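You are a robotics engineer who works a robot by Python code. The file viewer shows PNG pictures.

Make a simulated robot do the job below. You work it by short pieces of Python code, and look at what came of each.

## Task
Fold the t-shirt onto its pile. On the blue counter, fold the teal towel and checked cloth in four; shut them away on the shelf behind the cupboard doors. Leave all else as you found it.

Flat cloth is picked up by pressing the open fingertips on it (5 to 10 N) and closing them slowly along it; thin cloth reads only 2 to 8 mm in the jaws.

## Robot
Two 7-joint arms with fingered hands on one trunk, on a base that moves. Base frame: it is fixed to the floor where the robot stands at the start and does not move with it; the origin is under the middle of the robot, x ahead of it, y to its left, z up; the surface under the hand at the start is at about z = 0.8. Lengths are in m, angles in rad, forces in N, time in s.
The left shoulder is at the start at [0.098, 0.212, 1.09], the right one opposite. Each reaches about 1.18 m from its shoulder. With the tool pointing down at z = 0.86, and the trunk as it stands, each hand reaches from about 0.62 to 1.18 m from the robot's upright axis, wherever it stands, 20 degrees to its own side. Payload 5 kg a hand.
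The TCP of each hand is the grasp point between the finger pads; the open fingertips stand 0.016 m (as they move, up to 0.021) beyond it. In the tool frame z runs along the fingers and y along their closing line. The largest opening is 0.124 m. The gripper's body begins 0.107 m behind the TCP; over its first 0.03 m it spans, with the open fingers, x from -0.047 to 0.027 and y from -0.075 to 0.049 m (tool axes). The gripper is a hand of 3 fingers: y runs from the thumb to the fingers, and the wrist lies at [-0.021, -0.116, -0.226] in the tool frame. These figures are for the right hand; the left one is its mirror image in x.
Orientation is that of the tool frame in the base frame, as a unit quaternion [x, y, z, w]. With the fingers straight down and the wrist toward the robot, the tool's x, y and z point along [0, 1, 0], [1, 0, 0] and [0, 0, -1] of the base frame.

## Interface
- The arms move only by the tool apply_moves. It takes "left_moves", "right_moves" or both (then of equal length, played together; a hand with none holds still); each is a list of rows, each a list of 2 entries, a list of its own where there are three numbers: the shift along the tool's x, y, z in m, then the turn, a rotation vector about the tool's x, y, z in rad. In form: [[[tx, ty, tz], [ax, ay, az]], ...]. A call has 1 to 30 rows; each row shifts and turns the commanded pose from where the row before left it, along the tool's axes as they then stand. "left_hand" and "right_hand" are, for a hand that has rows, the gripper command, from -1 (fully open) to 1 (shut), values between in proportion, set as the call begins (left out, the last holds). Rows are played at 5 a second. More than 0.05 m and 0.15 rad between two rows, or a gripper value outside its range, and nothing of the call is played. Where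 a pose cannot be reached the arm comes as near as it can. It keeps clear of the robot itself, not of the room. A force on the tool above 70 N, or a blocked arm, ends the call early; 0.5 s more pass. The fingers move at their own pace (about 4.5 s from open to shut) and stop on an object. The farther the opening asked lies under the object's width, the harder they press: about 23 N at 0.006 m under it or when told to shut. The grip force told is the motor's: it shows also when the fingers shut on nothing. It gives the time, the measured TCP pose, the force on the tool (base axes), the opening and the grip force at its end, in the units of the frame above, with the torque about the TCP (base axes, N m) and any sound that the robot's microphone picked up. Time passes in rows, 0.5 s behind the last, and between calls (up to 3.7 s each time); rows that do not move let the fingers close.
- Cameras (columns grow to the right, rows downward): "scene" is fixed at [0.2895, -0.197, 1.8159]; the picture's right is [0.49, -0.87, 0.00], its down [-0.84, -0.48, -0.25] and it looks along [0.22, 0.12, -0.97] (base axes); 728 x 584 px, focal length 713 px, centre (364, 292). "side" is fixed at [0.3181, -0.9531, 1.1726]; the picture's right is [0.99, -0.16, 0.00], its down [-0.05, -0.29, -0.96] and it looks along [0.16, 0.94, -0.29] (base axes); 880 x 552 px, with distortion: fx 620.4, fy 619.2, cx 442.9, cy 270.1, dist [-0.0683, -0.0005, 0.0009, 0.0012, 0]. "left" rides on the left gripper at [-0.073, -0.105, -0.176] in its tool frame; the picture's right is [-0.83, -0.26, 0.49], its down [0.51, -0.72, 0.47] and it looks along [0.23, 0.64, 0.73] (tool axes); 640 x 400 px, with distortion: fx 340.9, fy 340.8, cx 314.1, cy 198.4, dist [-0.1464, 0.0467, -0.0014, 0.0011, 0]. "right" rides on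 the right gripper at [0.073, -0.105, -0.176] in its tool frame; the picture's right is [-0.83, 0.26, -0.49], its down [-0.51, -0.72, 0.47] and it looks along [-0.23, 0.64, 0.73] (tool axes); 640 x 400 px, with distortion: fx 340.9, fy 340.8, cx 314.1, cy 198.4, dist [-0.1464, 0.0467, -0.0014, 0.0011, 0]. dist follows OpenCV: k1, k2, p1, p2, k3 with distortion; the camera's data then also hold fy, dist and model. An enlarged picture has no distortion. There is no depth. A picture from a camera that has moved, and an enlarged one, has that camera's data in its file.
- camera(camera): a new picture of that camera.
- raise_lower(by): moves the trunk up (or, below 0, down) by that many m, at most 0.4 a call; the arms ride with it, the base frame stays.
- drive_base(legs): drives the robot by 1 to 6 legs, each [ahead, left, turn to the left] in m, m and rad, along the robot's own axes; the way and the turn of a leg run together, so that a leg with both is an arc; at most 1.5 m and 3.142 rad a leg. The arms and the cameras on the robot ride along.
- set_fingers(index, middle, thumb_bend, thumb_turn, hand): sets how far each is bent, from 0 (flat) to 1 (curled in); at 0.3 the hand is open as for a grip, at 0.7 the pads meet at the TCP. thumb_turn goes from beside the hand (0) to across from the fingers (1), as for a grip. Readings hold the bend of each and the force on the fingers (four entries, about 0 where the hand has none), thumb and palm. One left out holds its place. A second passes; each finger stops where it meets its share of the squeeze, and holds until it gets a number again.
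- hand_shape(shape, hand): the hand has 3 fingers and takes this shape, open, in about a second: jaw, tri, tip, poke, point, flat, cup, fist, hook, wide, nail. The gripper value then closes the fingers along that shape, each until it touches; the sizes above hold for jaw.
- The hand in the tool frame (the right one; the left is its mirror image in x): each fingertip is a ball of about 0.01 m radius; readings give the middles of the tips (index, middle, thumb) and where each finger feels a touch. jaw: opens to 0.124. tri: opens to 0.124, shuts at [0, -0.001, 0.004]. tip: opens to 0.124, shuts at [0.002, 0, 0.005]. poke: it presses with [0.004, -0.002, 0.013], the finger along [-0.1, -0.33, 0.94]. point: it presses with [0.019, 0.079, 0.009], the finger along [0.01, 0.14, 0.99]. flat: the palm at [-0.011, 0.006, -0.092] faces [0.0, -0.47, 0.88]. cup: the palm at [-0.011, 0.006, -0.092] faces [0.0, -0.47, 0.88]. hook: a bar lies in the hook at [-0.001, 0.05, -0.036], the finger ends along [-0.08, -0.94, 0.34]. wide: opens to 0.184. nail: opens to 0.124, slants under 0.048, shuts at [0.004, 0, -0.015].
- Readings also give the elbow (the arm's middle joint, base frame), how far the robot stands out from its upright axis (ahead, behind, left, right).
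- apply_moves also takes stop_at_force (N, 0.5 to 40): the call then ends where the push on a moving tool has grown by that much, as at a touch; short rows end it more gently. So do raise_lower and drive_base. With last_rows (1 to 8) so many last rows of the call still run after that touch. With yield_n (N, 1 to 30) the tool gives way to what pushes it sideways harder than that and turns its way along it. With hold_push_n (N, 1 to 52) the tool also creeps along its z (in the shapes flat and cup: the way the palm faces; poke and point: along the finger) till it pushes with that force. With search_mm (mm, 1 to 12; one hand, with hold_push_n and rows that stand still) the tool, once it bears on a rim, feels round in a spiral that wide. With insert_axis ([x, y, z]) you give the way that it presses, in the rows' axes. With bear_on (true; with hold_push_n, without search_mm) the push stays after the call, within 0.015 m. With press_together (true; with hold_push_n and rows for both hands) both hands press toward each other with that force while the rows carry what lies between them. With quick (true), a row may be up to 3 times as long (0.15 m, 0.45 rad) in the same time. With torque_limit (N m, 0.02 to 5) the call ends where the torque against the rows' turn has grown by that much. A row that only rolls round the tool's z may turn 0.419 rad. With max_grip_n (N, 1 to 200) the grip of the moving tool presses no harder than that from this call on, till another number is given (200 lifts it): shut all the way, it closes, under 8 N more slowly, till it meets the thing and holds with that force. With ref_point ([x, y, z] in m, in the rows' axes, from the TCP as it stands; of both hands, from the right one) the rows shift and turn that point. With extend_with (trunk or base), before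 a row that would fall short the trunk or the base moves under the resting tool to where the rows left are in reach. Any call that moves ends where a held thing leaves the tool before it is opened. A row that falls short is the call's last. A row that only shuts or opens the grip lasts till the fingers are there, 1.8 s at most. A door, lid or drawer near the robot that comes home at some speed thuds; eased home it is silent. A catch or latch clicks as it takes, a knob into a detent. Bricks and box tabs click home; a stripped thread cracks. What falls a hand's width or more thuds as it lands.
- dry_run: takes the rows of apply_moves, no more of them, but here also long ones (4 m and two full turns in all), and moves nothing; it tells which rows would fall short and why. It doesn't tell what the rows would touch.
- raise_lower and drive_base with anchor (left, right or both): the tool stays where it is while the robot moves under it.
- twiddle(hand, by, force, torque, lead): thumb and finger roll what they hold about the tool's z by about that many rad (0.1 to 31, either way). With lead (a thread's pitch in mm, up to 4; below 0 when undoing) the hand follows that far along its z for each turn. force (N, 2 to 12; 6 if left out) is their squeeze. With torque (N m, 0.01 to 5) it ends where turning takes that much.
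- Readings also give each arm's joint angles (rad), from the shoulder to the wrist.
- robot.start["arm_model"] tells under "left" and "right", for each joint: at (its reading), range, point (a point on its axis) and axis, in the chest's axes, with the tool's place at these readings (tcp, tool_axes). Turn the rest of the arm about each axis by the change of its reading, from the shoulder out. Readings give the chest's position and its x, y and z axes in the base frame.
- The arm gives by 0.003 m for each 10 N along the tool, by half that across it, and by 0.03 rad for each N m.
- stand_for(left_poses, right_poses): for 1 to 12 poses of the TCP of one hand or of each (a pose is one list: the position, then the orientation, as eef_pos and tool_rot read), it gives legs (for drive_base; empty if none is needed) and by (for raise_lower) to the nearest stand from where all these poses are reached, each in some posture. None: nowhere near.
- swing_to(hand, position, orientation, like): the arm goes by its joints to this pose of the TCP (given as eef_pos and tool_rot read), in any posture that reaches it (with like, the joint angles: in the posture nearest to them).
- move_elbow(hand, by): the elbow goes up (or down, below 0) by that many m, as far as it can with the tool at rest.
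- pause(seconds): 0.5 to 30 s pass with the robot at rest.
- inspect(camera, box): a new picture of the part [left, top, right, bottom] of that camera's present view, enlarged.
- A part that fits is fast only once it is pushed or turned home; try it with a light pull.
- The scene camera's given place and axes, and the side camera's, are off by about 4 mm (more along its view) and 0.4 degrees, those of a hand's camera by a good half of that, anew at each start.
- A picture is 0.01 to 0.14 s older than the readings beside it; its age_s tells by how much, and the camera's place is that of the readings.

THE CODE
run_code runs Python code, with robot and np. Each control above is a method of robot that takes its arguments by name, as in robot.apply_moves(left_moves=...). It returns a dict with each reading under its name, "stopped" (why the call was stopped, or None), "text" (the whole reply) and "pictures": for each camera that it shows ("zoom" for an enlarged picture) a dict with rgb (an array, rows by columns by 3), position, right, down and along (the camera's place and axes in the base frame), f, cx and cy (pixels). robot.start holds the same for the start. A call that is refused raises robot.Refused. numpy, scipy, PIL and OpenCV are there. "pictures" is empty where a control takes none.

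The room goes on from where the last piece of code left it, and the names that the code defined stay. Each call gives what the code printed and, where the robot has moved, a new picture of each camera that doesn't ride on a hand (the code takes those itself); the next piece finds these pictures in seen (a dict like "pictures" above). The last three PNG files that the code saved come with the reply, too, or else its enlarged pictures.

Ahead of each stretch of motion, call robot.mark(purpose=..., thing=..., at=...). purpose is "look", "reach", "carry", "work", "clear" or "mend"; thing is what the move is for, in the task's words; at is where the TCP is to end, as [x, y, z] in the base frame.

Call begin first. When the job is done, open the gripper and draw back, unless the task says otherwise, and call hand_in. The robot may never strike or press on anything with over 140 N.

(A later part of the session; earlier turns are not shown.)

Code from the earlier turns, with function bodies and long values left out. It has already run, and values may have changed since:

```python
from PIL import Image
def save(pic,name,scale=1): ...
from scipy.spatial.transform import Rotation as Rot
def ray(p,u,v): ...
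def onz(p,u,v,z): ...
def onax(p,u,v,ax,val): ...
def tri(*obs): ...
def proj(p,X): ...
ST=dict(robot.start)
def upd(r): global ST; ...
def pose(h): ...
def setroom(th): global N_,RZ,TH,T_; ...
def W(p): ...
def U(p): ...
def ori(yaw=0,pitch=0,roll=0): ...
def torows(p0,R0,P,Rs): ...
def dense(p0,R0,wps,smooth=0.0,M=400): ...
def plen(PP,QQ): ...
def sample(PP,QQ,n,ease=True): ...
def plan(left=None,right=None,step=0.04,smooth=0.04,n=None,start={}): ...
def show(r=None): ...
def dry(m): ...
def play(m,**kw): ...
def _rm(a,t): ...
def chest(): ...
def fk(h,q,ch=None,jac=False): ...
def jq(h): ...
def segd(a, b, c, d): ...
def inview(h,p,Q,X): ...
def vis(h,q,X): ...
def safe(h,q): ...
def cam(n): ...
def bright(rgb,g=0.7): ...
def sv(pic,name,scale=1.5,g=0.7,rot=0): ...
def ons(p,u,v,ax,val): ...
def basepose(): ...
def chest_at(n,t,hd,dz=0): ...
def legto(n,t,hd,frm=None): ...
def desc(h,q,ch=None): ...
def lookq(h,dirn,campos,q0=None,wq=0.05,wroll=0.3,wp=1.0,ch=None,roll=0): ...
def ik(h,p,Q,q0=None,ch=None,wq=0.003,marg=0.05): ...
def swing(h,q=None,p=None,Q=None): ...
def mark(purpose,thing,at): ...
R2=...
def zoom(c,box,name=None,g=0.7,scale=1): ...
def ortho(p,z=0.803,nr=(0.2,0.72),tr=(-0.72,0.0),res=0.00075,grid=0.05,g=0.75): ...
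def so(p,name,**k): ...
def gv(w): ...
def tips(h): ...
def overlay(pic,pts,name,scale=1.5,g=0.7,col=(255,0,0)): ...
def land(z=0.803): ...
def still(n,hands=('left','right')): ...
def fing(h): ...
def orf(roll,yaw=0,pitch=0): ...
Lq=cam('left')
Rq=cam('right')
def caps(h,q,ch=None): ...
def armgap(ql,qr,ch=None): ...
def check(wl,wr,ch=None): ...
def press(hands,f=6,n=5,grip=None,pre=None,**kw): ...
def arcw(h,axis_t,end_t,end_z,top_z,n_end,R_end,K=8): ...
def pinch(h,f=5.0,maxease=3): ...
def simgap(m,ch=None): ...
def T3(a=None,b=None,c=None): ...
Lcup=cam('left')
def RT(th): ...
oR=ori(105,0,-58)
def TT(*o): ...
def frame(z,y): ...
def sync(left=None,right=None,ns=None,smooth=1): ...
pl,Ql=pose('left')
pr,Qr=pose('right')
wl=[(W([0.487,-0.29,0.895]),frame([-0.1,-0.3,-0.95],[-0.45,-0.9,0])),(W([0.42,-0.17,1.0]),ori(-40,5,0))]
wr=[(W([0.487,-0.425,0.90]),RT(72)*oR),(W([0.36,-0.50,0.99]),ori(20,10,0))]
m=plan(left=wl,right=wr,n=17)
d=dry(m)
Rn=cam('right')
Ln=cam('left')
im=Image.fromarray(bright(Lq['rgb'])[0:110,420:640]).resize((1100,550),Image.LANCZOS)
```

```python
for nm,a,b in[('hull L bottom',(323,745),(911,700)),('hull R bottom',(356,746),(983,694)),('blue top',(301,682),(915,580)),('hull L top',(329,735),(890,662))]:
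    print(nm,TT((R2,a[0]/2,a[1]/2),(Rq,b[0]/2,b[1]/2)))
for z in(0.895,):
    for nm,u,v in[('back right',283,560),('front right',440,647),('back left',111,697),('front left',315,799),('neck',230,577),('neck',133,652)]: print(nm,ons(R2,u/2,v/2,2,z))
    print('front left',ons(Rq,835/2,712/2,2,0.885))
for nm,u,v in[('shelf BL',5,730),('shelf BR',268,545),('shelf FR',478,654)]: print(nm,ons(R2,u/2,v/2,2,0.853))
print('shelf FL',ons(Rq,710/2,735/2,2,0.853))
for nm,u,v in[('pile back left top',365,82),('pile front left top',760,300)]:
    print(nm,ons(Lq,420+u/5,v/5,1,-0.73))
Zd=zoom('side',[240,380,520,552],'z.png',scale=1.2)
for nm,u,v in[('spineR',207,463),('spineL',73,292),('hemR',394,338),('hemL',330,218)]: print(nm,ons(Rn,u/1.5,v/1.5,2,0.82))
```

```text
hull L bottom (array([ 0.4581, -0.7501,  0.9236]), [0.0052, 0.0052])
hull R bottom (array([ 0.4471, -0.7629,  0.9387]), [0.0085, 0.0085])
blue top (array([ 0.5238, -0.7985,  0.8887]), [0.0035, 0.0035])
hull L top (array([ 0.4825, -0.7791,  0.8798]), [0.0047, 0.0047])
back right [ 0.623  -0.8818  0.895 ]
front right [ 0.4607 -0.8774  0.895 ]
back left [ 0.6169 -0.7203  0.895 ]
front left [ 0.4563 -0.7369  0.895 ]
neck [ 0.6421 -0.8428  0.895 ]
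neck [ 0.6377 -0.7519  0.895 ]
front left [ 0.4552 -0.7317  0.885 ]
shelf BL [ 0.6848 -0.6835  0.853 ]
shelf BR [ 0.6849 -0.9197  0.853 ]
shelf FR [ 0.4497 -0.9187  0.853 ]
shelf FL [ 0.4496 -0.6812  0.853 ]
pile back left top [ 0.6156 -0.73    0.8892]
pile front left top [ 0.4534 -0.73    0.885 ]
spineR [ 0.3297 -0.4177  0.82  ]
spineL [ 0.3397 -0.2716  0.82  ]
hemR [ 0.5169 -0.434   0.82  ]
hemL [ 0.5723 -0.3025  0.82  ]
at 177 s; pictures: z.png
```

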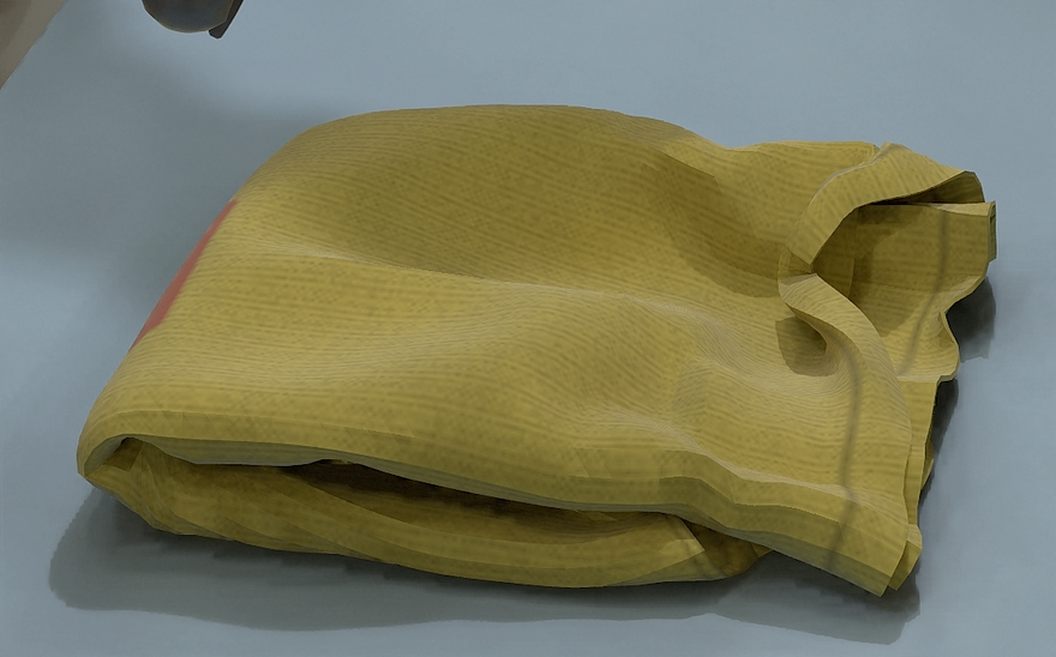

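```python
P0=ori(0,35,0)
def Qp(psi,yaw=0): return Rot.from_rotvec([0,0,np.radians(yaw)])*frame([np.sin(np.radians(psi)),0,-np.cos(np.radians(psi))],[-np.cos(np.radians(psi)),0,-np.sin(np.radians(psi))])
wp=[(W([0.355,-0.345,0.848]),P0),(W([0.40,-0.345,0.95]),ori(0,25,0)),(W([0.44,-0.36,1.08]),ori(10,10,0)),(W([0.46,-0.55,1.14]),ori(90,0,-15)),(W([0.55,-0.806,1.15]),Qp(42)),(W([0.625,-0.806,1.13]),Qp(48)),(W([0.55,-0.806,1.02]),Qp(58)),(W([0.485,-0.806,0.93]),Qp(70))]
q=jq('right')
for w in wp:
    q,e=ik('right',*w,q);print(round(e,3),armgap(jq('left'),q),end='');desc('right',q)
dry(plan(right=wp,n=30));
```

```text
0.0 (np.float64(0.148), 'fing', 'palm') q [ 1.02  0.47 -1.    2.25 -0.43 -1.46  1.06] tcp [ 0.36 -0.35  0.85] cam [ 0.17 -0.27  0.93] along [ 0.94 -0.23 -0.23] right [-0.07 -0.83  0.55] elb [-0.01 -0.75  0.8 ] wr [ 0.13 -0.37  0.97]
0.0 (np.float64(0.112), 'palm', 'palm') q [ 1.24  0.37 -0.84  2.21 -0.05 -1.69  0.89] tcp [ 0.4  -0.34  0.95] cam [ 0.23 -0.27  1.07] along [ 0.89 -0.23 -0.39] right [ 0.03 -0.83  0.55] elb [ 0.09 -0.71  0.85] wr [ 0.2  -0.37  1.11]
0.0 (np.float64(0.118), 'palm', 'fing') q [ 1.52  0.28 -0.6   2.02  0.45 -1.89  0.64] tcp [ 0.44 -0.36  1.08] cam [ 0.3  -0.31  1.24] along [ 0.79 -0.1  -0.61] right [ 0.31 -0.79  0.53] elb [ 0.18 -0.68  0.95] wr [ 0.29 -0.41  1.28]
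0.0 (np.float64(0.307), 'palm', 'palm') q [ 1.62  0.45 -0.26  1.64  1.35 -1.96 -0.85] tcp [ 0.46 -0.55  1.14] cam [ 0.34 -0.65  1.29] along [ 0.41  0.64 -0.65] right [0.67 0.26 0.69] elb [ 0.17 -0.77  1.01] wr [ 0.42 -0.67  1.36]
0.0 (np.float64(0.313), 'upper', 'upper') q [ 2.11  0.87 -1.08  1.31  1.4  -1.96 -2.75] tcp [ 0.55 -0.81  1.15] cam [ 0.51 -0.88  1.35] along [ 0.01  0.23 -0.97] right [-0.52  0.83  0.19] elb [ 0.11 -0.91  1.2 ] wr [ 0.49 -0.78  1.4 ]
0.0 (np.float64(0.313), 'upper', 'upper') q [ 2.11  0.78 -1.11  1.14  1.3  -1.8  -2.85] tcp [ 0.62 -0.81  1.13] cam [ 0.56 -0.88  1.33] along [ 0.11  0.23 -0.96] right [-0.54  0.83  0.13] elb [ 0.14 -0.88  1.2 ] wr [ 0.53 -0.78  1.37]
0.0 (np.float64(0.313), 'upper', 'upper') q [ 1.85  1.06 -1.1   1.62  1.28 -1.5  -2.64] tcp [ 0.55 -0.81  1.02] cam [ 0.46 -0.88  1.2 ] along [ 0.28  0.23 -0.93] right [-0.55  0.83  0.04] elb [ 0.03 -0.97  1.13] wr [ 0.42 -0.78  1.24]
0.0 (np.float64(0.313), 'upper', 'upper') q [ 1.64  1.27 -1.16  1.92  1.07 -1.12 -2.44] tcp [ 0.49 -0.81  0.93] cam [ 0.36 -0.88  1.09] along [ 0.47  0.23 -0.85] right [-0.55  0.83 -0.08] elb [-0.07 -1.01  1.12] wr [ 0.31 -0.78  1.12]
every row is in reach
right fingertips at the last pose, as now bent (base frame): [[0.312, -0.887, 0.904], [0.268, -0.863, 0.953], [0.328, -0.888, 0.953]]
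at 177 s; pictures: scene, side
```

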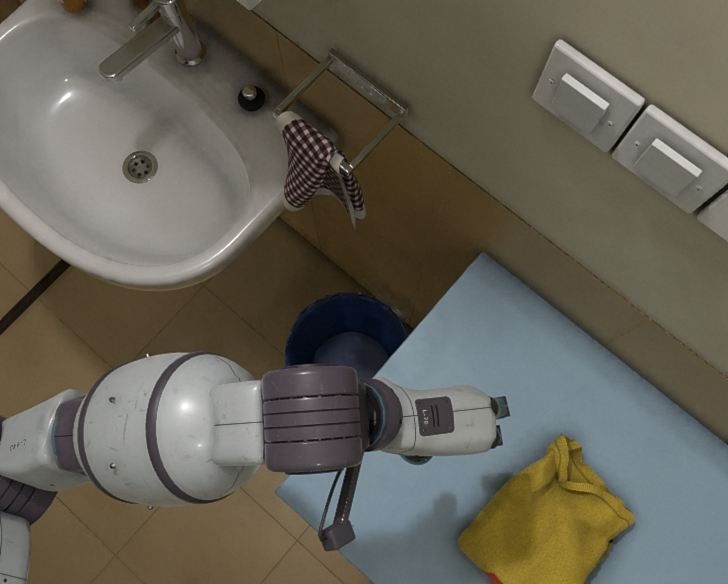

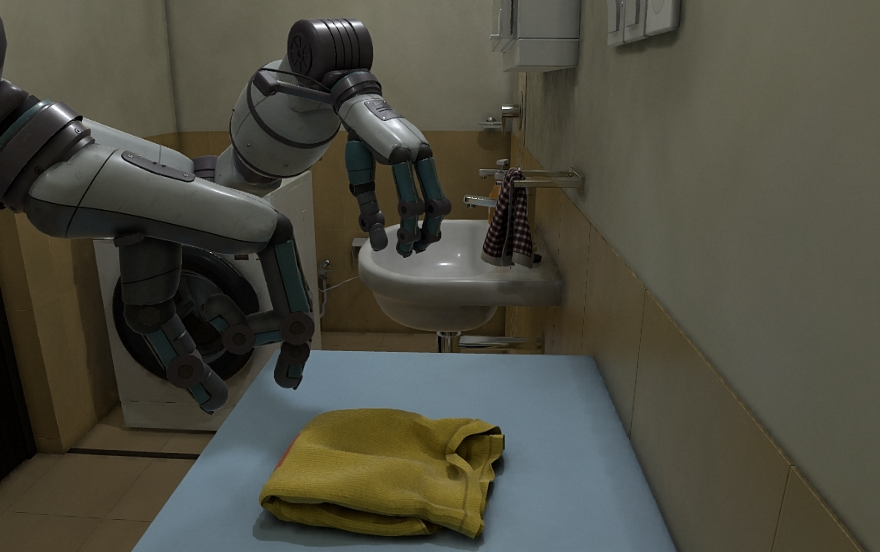

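```python
mark('reach','t-shirt',W([0.355,-0.343,0.85]))
r=upd(robot.hand_shape(shape='jaw',hand='right'))
P0=ori(-2,33,0)
m=plan(right=[(W([0.325,-0.37,0.915]),ori(0,28,0)),(W([0.338,-0.342,0.862]),P0),(W([0.352,-0.342,0.851]),P0)],n=12,smooth=0.02)
r=play(m,right_hand=gv(0.062));show(r)
T,G_=land(0.803);print(np.array([U(x) for x in T[3:]]))
sv(cam('left'),'l.png');sv(cam('right'),'r.png');Zd=zoom('side',[180,360,520,552],'z.png',scale=1.2)
```

```text
stopped: None | clock 180.7 | sound []
left room [ 0.4208 -0.1702  1.0006] z-ax [ 0.06 -0.05 -1.  ] y-ax [ 0.76 -0.64  0.08] F [-0.1 -0.1 -0.2] w 0.0304 gf 0.1 elb [0.06 0.19 0.98]
right room [ 0.3514 -0.3427  0.85  ] z-ax [ 0.54 -0.03 -0.84] y-ax [ 0.84 -0.03  0.54] F [-0.9  0.8  1.7] w 0.0617 gf 0.0 elb [ 0.02 -0.75  0.82]
base room [-0.3095 -0.3519] -0.2 chest [-0.2444 -0.3525  1.1953] out [0.8, 0.28, 0.64, 0.49]
[[ 0.3893 -0.336   0.8675]
 [ 0.3875 -0.3598  0.8669]
 [ 0.3198 -0.3412  0.8247]]
at 181 s; pictures: scene, side, l.png, r.png, z.png
```

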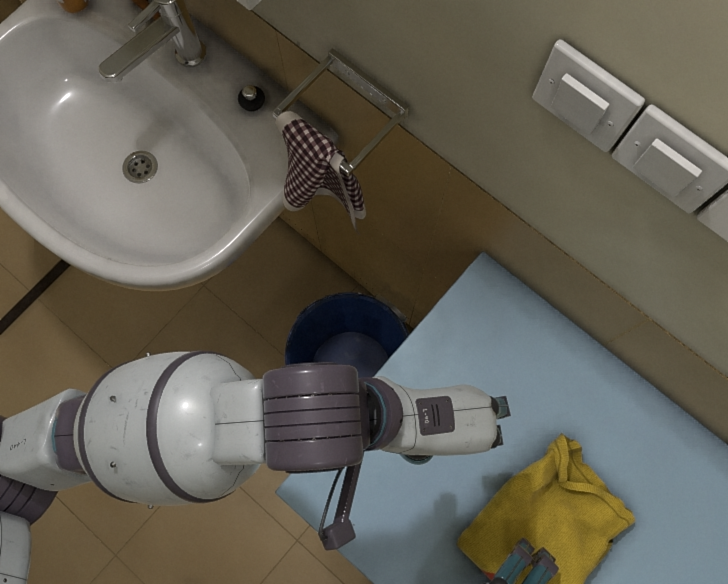

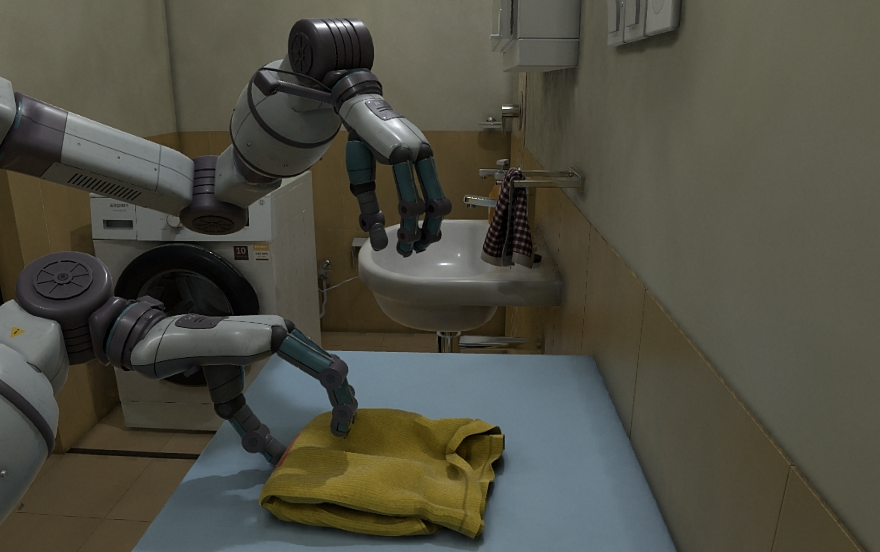

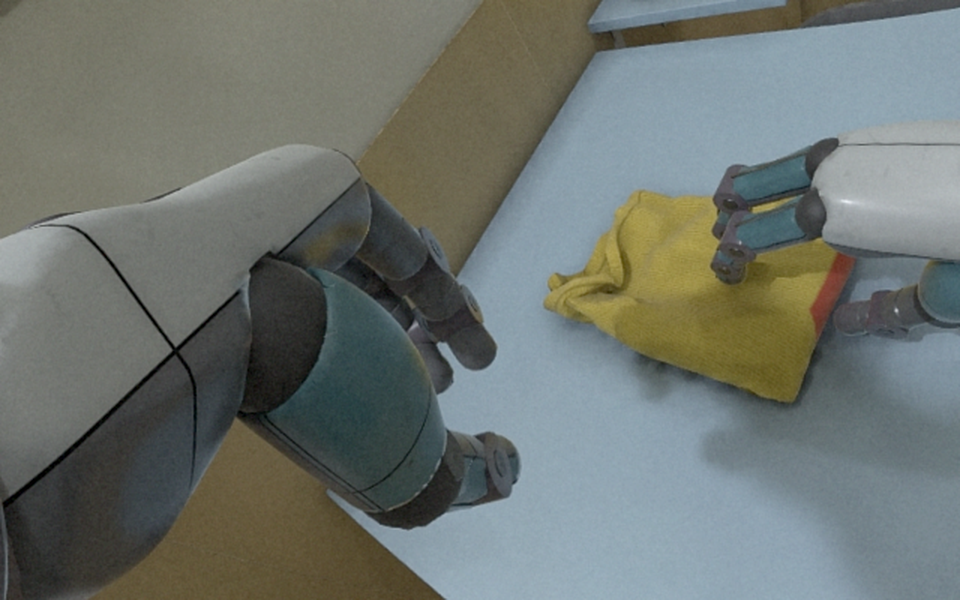

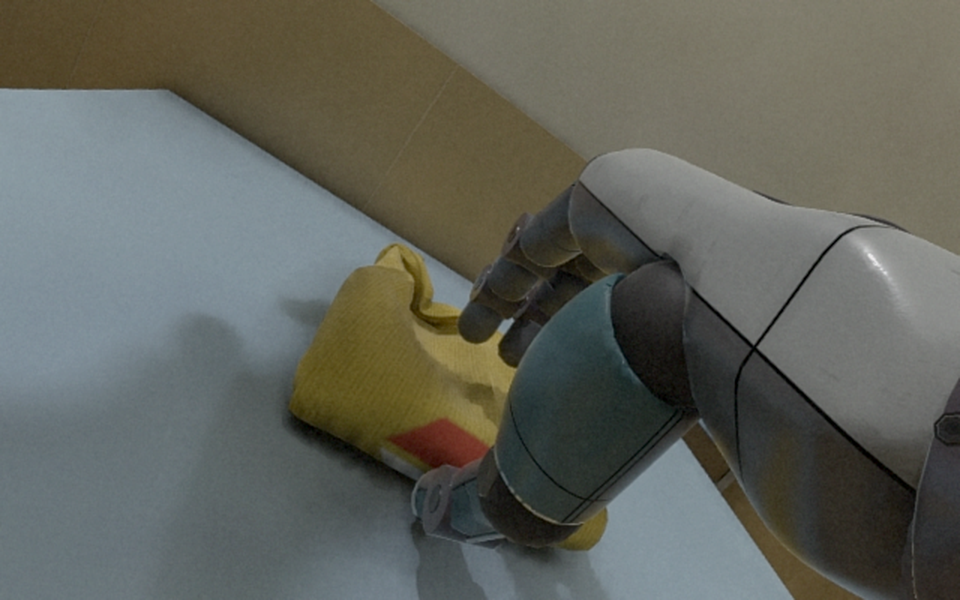

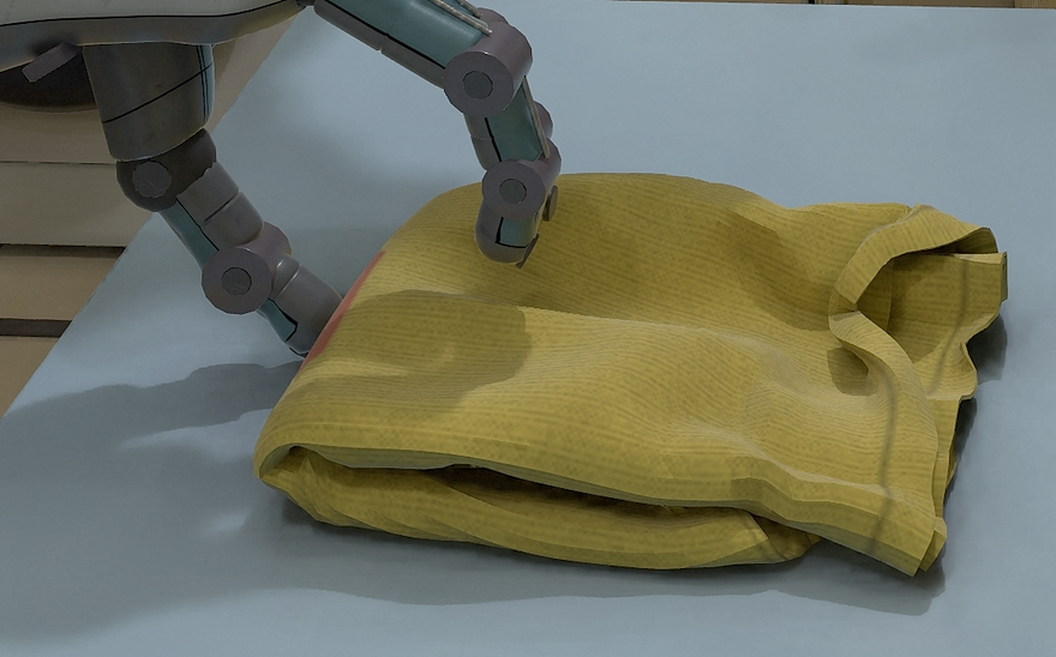

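```python
P1=ori(-2,17,0)
m=plan(right=[(W([0.358,-0.342,0.8395]),P1)],n=3,smooth=0);r=play(m)
m=plan(right=[(W([0.359,-0.342,0.8315]),ori(-2,20,0))],n=10,smooth=0)
r=play(m,right_hand=1);show(r);fing('right')
sv(cam('left'),'l.png');sv(cam('right'),'r.png');Zd=zoom('side',[180,360,520,552],'z.png',scale=1.2)
```

```text
stopped: None | clock 184.2 | sound []
left room [ 0.4206 -0.1701  1.0007] z-ax [ 0.06 -0.05 -1.  ] y-ax [ 0.76 -0.64  0.08] F [-0.2 -0.1 -0.2] w 0.0304 gf 0.1 elb [0.06 0.19 0.98]
right room [ 0.3593 -0.3423  0.8329] z-ax [ 0.34 -0.02 -0.94] y-ax [ 0.94 -0.03  0.34] F [-0.3  0.8  2.7] w 0.0022 gf 0.0 elb [ 0.04 -0.74  0.83]
base room [-0.3095 -0.3519] -0.1 chest [-0.2446 -0.3525  1.195 ] out [0.8, 0.28, 0.64, 0.48]
right tips [[0.0082, 0.01, 0.0053], [-0.0161, 0.0102, 0.006], [-0.0003, -0.017, 0.0046]] ff [0.0, 0.0, 0.0, 0.0, 0.0, 0.0] bend [0.69, 0.69, 0.67, 1.0]
at 185 s; pictures: scene, side, l.png, r.png, z.png
```

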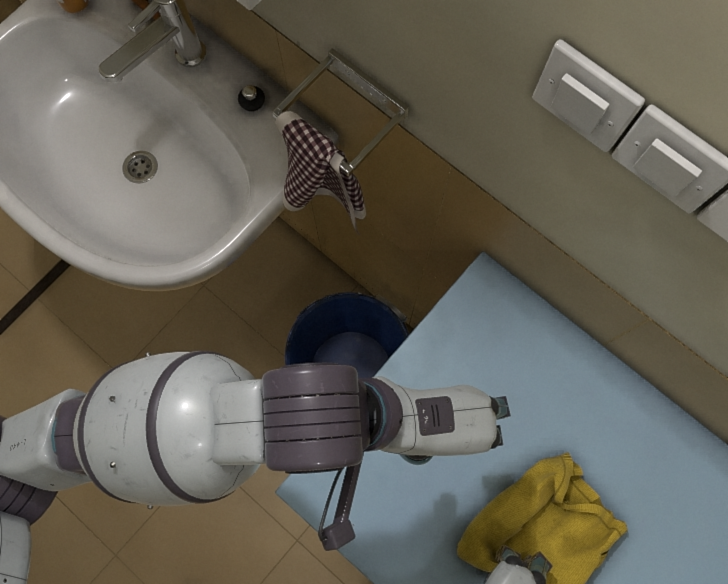

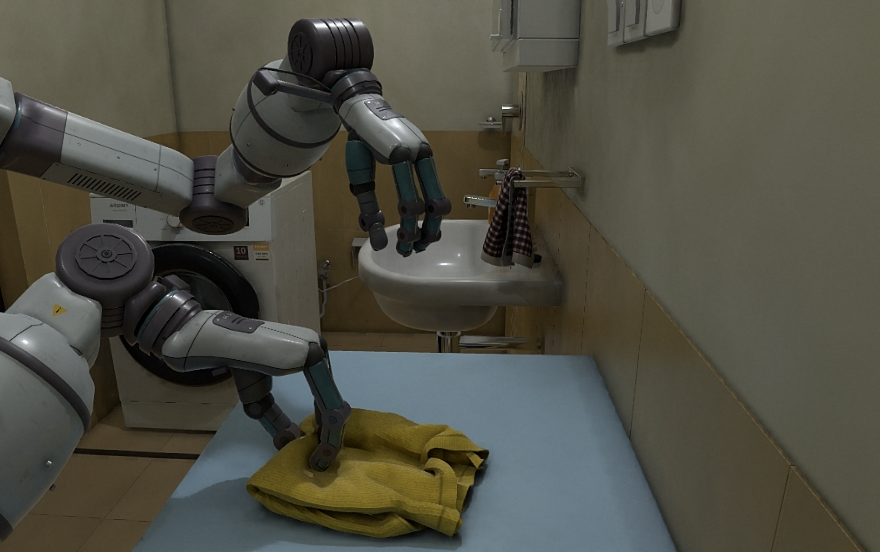

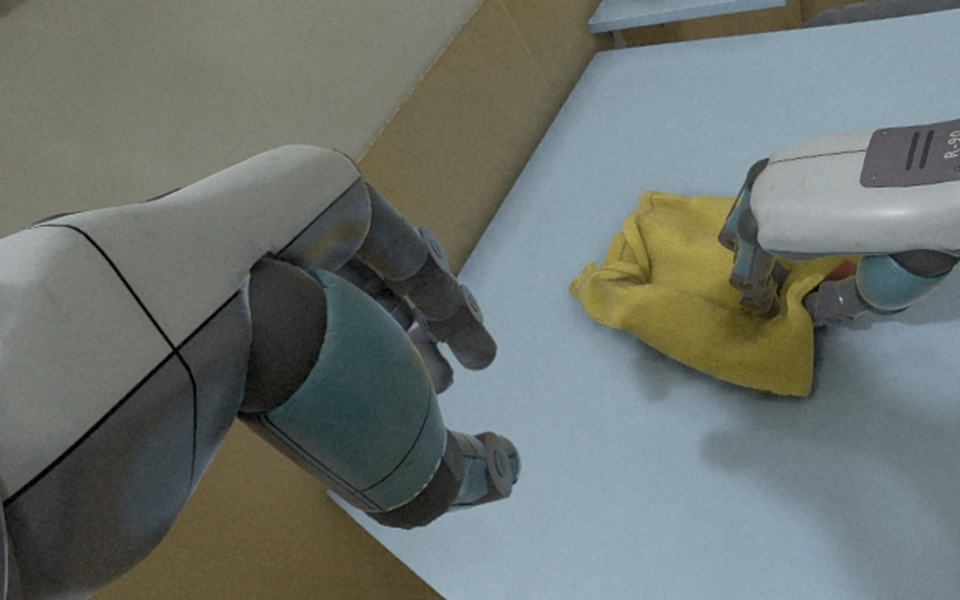

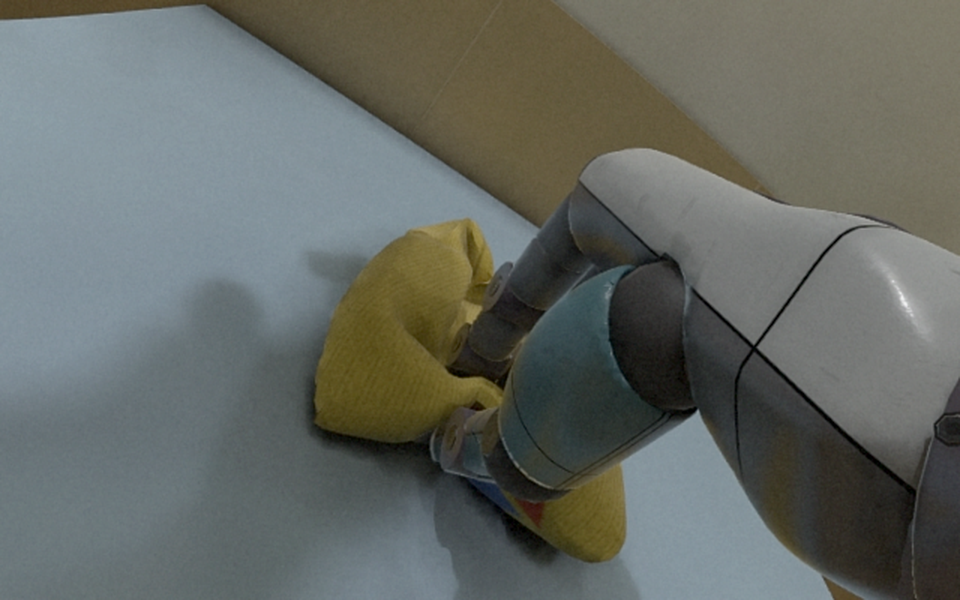

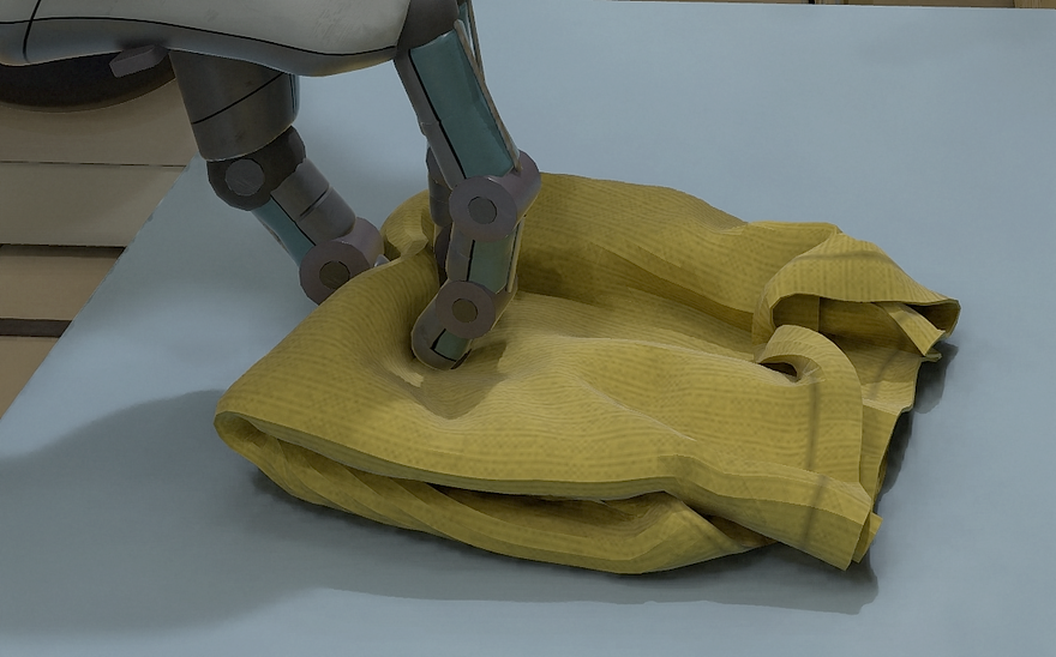

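```python
r=upd(robot.apply_moves(**still(2,('right',)),right_hand=1));print(ST['right_grip_width'],ST['right_finger_force'])
mark('carry','t-shirt',W([0.485,-0.806,0.93]))
m=plan(right=[(W([0.37,-0.342,0.89]),ori(-2,28,0)),(W([0.405,-0.345,0.98]),ori(0,25,0)),(W([0.44,-0.37,1.07]),ori(15,12,0))],n=12)
r=play(m);show(r)
sv(cam('left'),'l.png');sv(cam('right'),'r.png')
```

```text
0.0 23.3
stopped: None | clock 191.8 | sound []
left room [ 0.4207 -0.1702  1.0006] z-ax [ 0.06 -0.05 -1.  ] y-ax [ 0.76 -0.64  0.08] F [-0.1  0.2 -0.3] w 0.0304 gf 0.1 elb [0.06 0.19 0.98]
right room [ 0.4407 -0.3698  1.0696] z-ax [ 0.2   0.06 -0.98] y-ax [0.94 0.26 0.21] F [-0.4  0.6  0.7] w 0.0 gf 22.9 elb [ 0.16 -0.72  0.96]
base room [-0.3095 -0.3519] -0.1 chest [-0.2444 -0.3525  1.1946] out [0.8, 0.28, 0.64, 0.46]
at 192 s; pictures: scene, side, l.png, r.png
```

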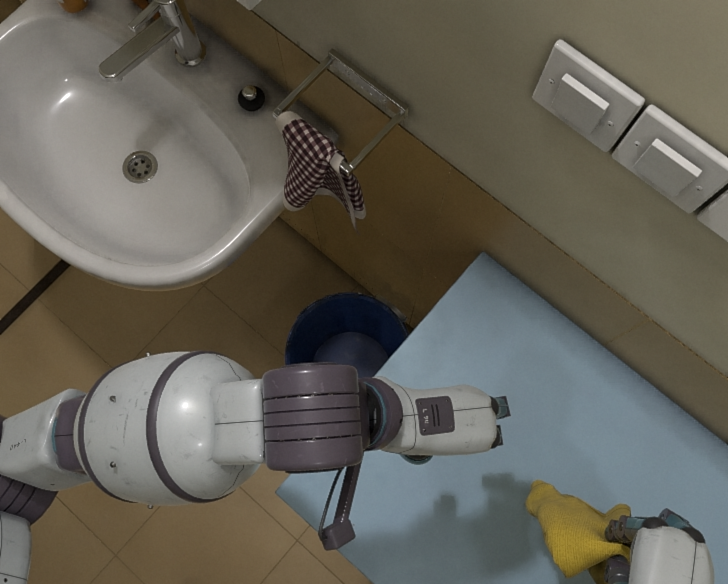

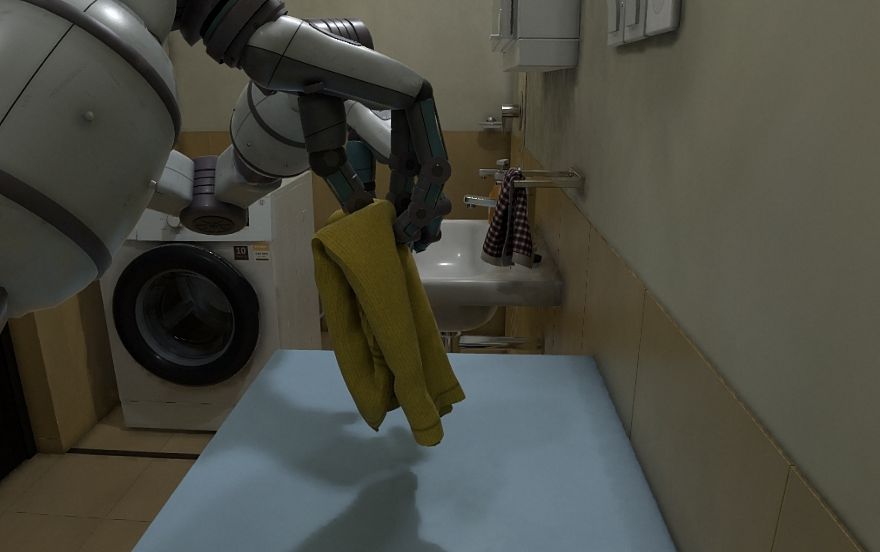

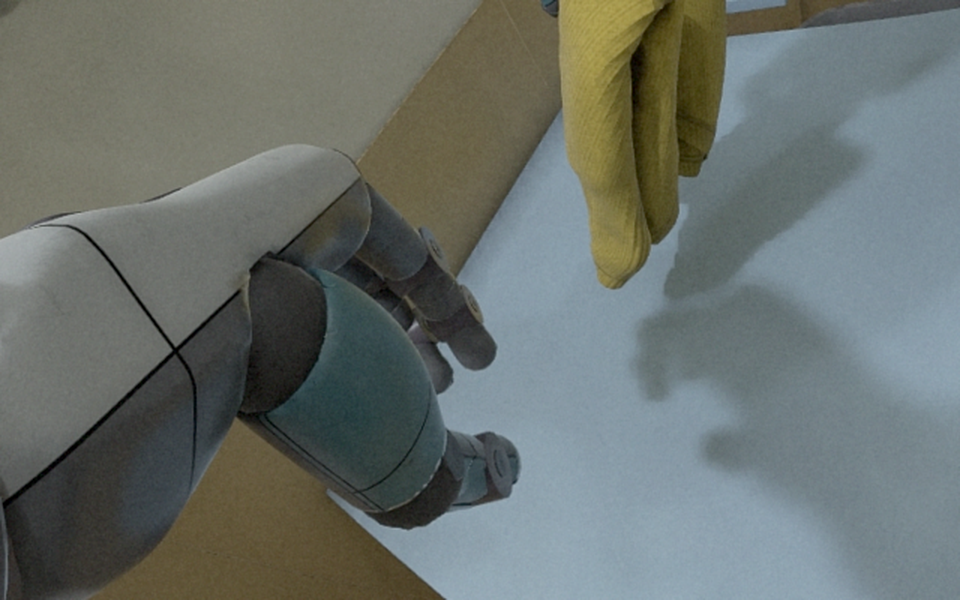

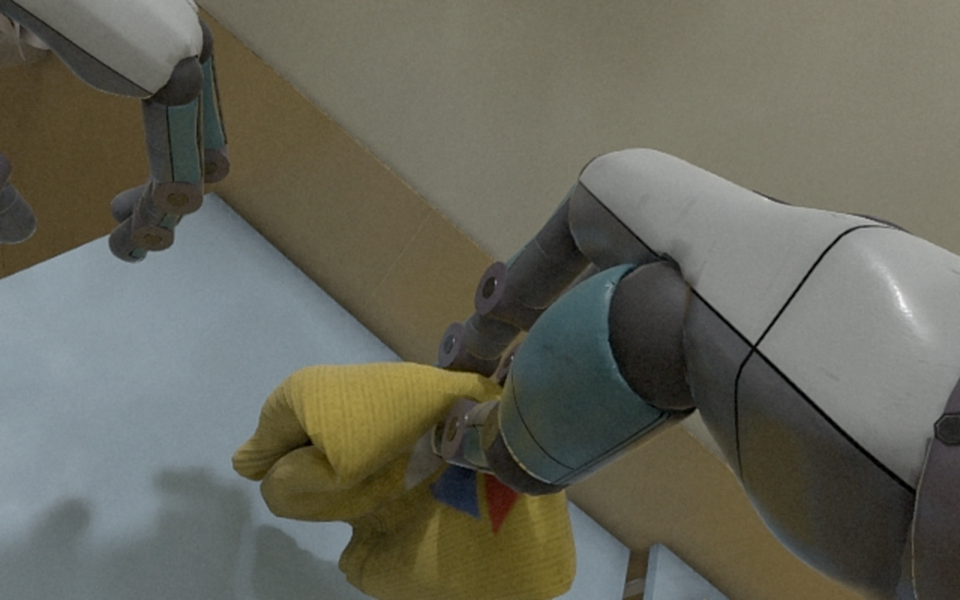

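```python
wr=[(W([0.46,-0.55,1.12]),ori(90,0,-18)),(W([0.52,-0.74,1.135]),Qp(35,-35)),(W([0.585,-0.806,1.125]),Qp(45))]
wl=[(W([0.47,-0.25,0.98]),ori(-70,38,0))]
m=plan(left=wl,right=wr,n=26,smooth=0.05);d=dry(m);print(simgap(m)[:2],max(np.linalg.norm(x[1]) for x in m['right_moves']))
if 'short' not in d['text']:
    r=play(m);show(r)
    Lc=cam('left');Rc=cam('right');sv(Lc,'l.png');sv(Rc,'r.png')
```

```text
every row is in reach
left fingertips at the last pose, as now bent (base frame): [[0.406, -0.362, 0.992], [0.43, -0.358, 0.992], [0.408, -0.32, 0.961]]
right fingertips at the last pose, as now bent (base frame): [[0.41, -0.92, 1.119], [0.415, -0.891, 1.118], [0.426, -0.91, 1.134]]
((np.float64(0.134), 'palm', 'fing'), 0) 0.12276901676019442
stopped: None | clock 199.2 | sound []
left room [ 0.4697 -0.2494  0.9806] z-ax [ 0.22 -0.57 -0.79] y-ax [ 0.27 -0.74  0.61] F [-1.   1.  -1.5] w 0.0304 gf 0.0 elb [0.04 0.12 0.89]
right room [ 0.5847 -0.8071  1.1269] z-ax [ 0.71 -0.   -0.71] y-ax [-0.71 -0.   -0.71] F [-1.   0.7  1.8] w 0.0 gf 22.7 elb [ 0.1  -0.91  1.23]
base room [-0.3095 -0.3519] -0.1 chest [-0.2444 -0.3523  1.1941] out [0.92, 0.28, 0.57, 0.64]
at 199 s; pictures: scene, side, l.png, r.png
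```

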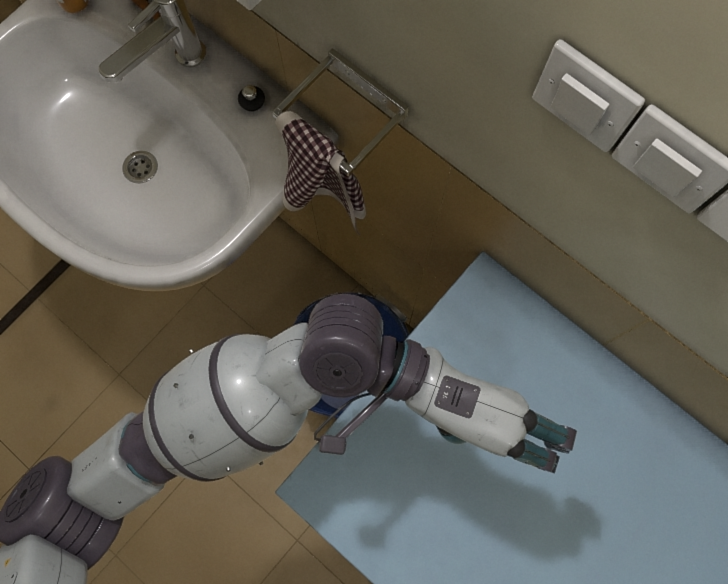

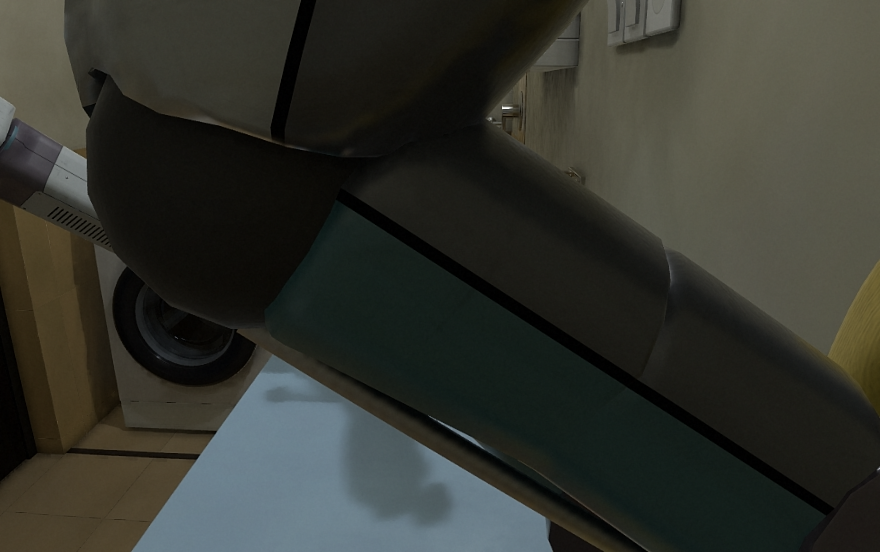

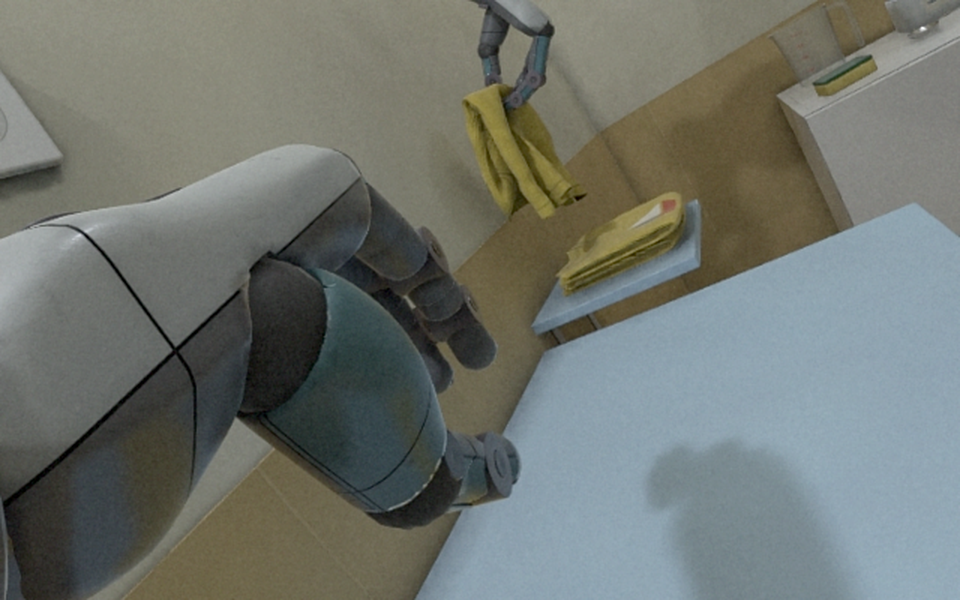

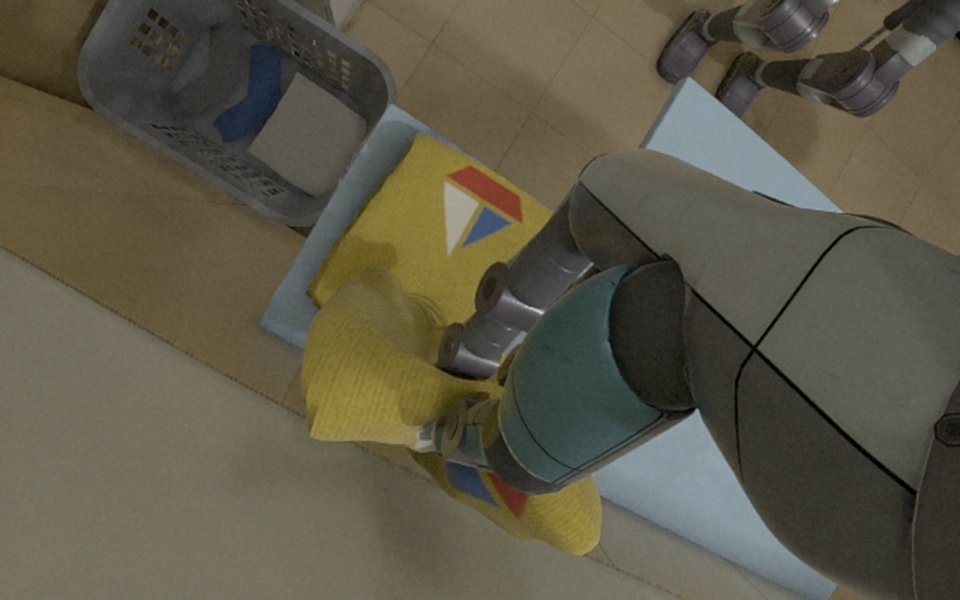

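```python
Zl=zoom('left',[280,30,500,240],'z.png',scale=1.6)
so(Rc,'o1.png',z=0.888,nr=(0.4,0.72),tr=(-0.98,-0.64),res=0.0005)
for nm,u,v,t in[('hem near',545,217,-0.76),('hem far',585,197,-0.88),('collar',508,218,-0.76),('spine near',464,98,-0.745),('tcp',503,100,-0.82),('pile back',560,275,-0.74),('pile front',683,225,-0.74)]: print(nm,ons(Lc,u/1.5,v/1.5,1,t))
```

```text
hem near [ 0.6067 -0.76    0.9603]
hem far [ 0.5807 -0.88    0.9396]
collar [ 0.6554 -0.76    0.9852]
spine near [ 0.6065 -0.745   1.1536]
tcp [ 0.5893 -0.82    1.1288]
pile back [ 0.6254 -0.74    0.881 ]
pile front [ 0.4471 -0.74    0.8698]
at 203 s; pictures: z.png, o1.png
```

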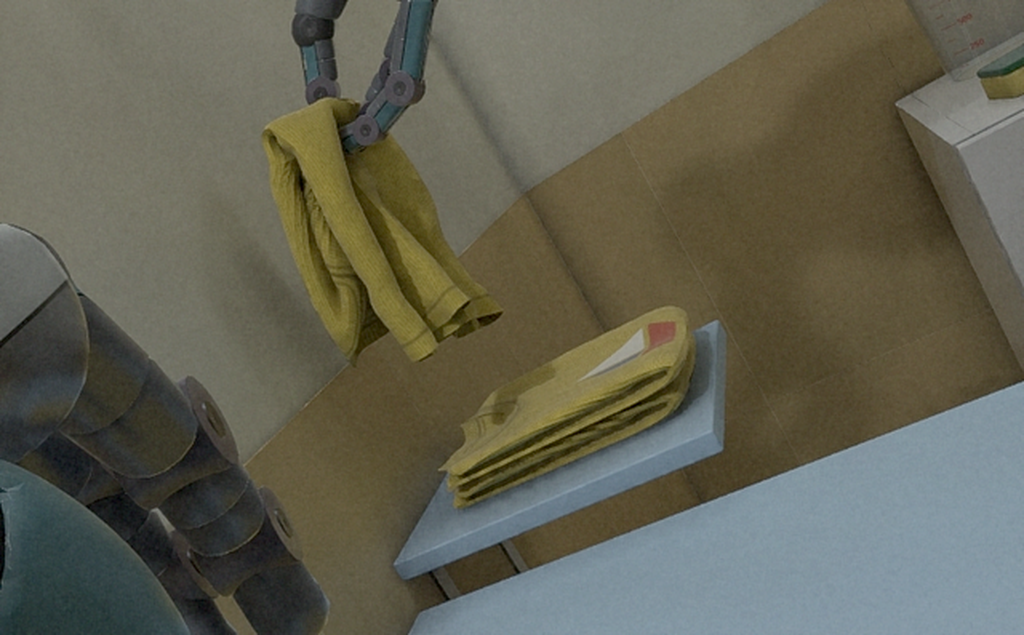

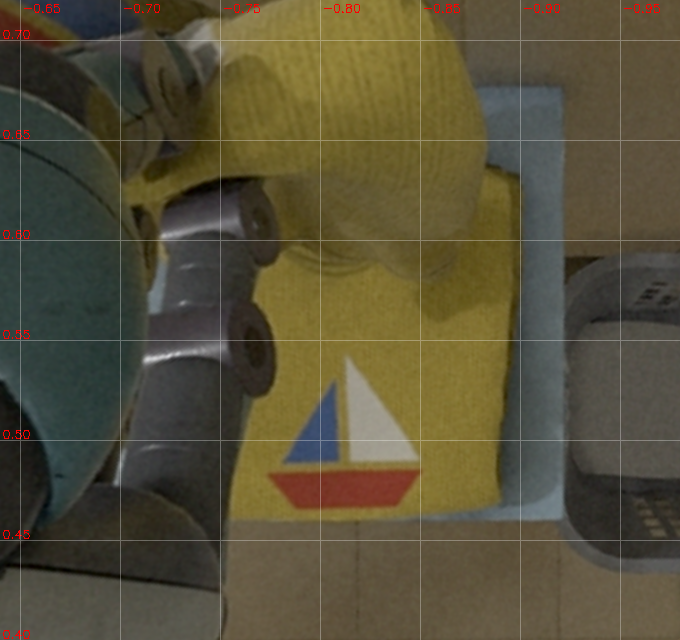

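```python
tc=-0.811
wr=[(W([0.617,tc,1.11]),Qp(62)),(W([0.614,tc,1.078]),Qp(65)),(W([0.578,tc,1.056]),Qp(66)),(W([0.535,tc,1.01]),Qp(68))]
m=plan(right=wr,n=12,smooth=0.012);d=dry(m)
r=play(m);show(r)
Zl=zoom('left',[280,60,500,240],'z.png',scale=1.6);sv(cam('right'),'r.png')
```

```text
every row is in reach
right fingertips at the last pose, as now bent (base frame): [[0.363, -0.914, 1.002], [0.369, -0.885, 1.002], [0.372, -0.903, 1.02]]
stopped: None | clock 209.7 | sound []
left room [ 0.4696 -0.2496  0.9806] z-ax [ 0.22 -0.57 -0.79] y-ax [ 0.27 -0.74  0.61] F [-1.   0.5 -1.4] w 0.0304 gf 0.0 elb [0.04 0.12 0.89]
right room [ 0.5347 -0.8098  1.0093] z-ax [ 0.93  0.   -0.37] y-ax [-0.37  0.   -0.93] F [0.1 1.6 2.7] w 0.0 gf 23.6 elb [-0.02 -1.    1.17]
base room [-0.3095 -0.3519] -0.1 chest [-0.2445 -0.3526  1.1942] out [0.86, 0.28, 0.57, 0.73]
at 210 s; pictures: scene, side, z.png, r.png
```

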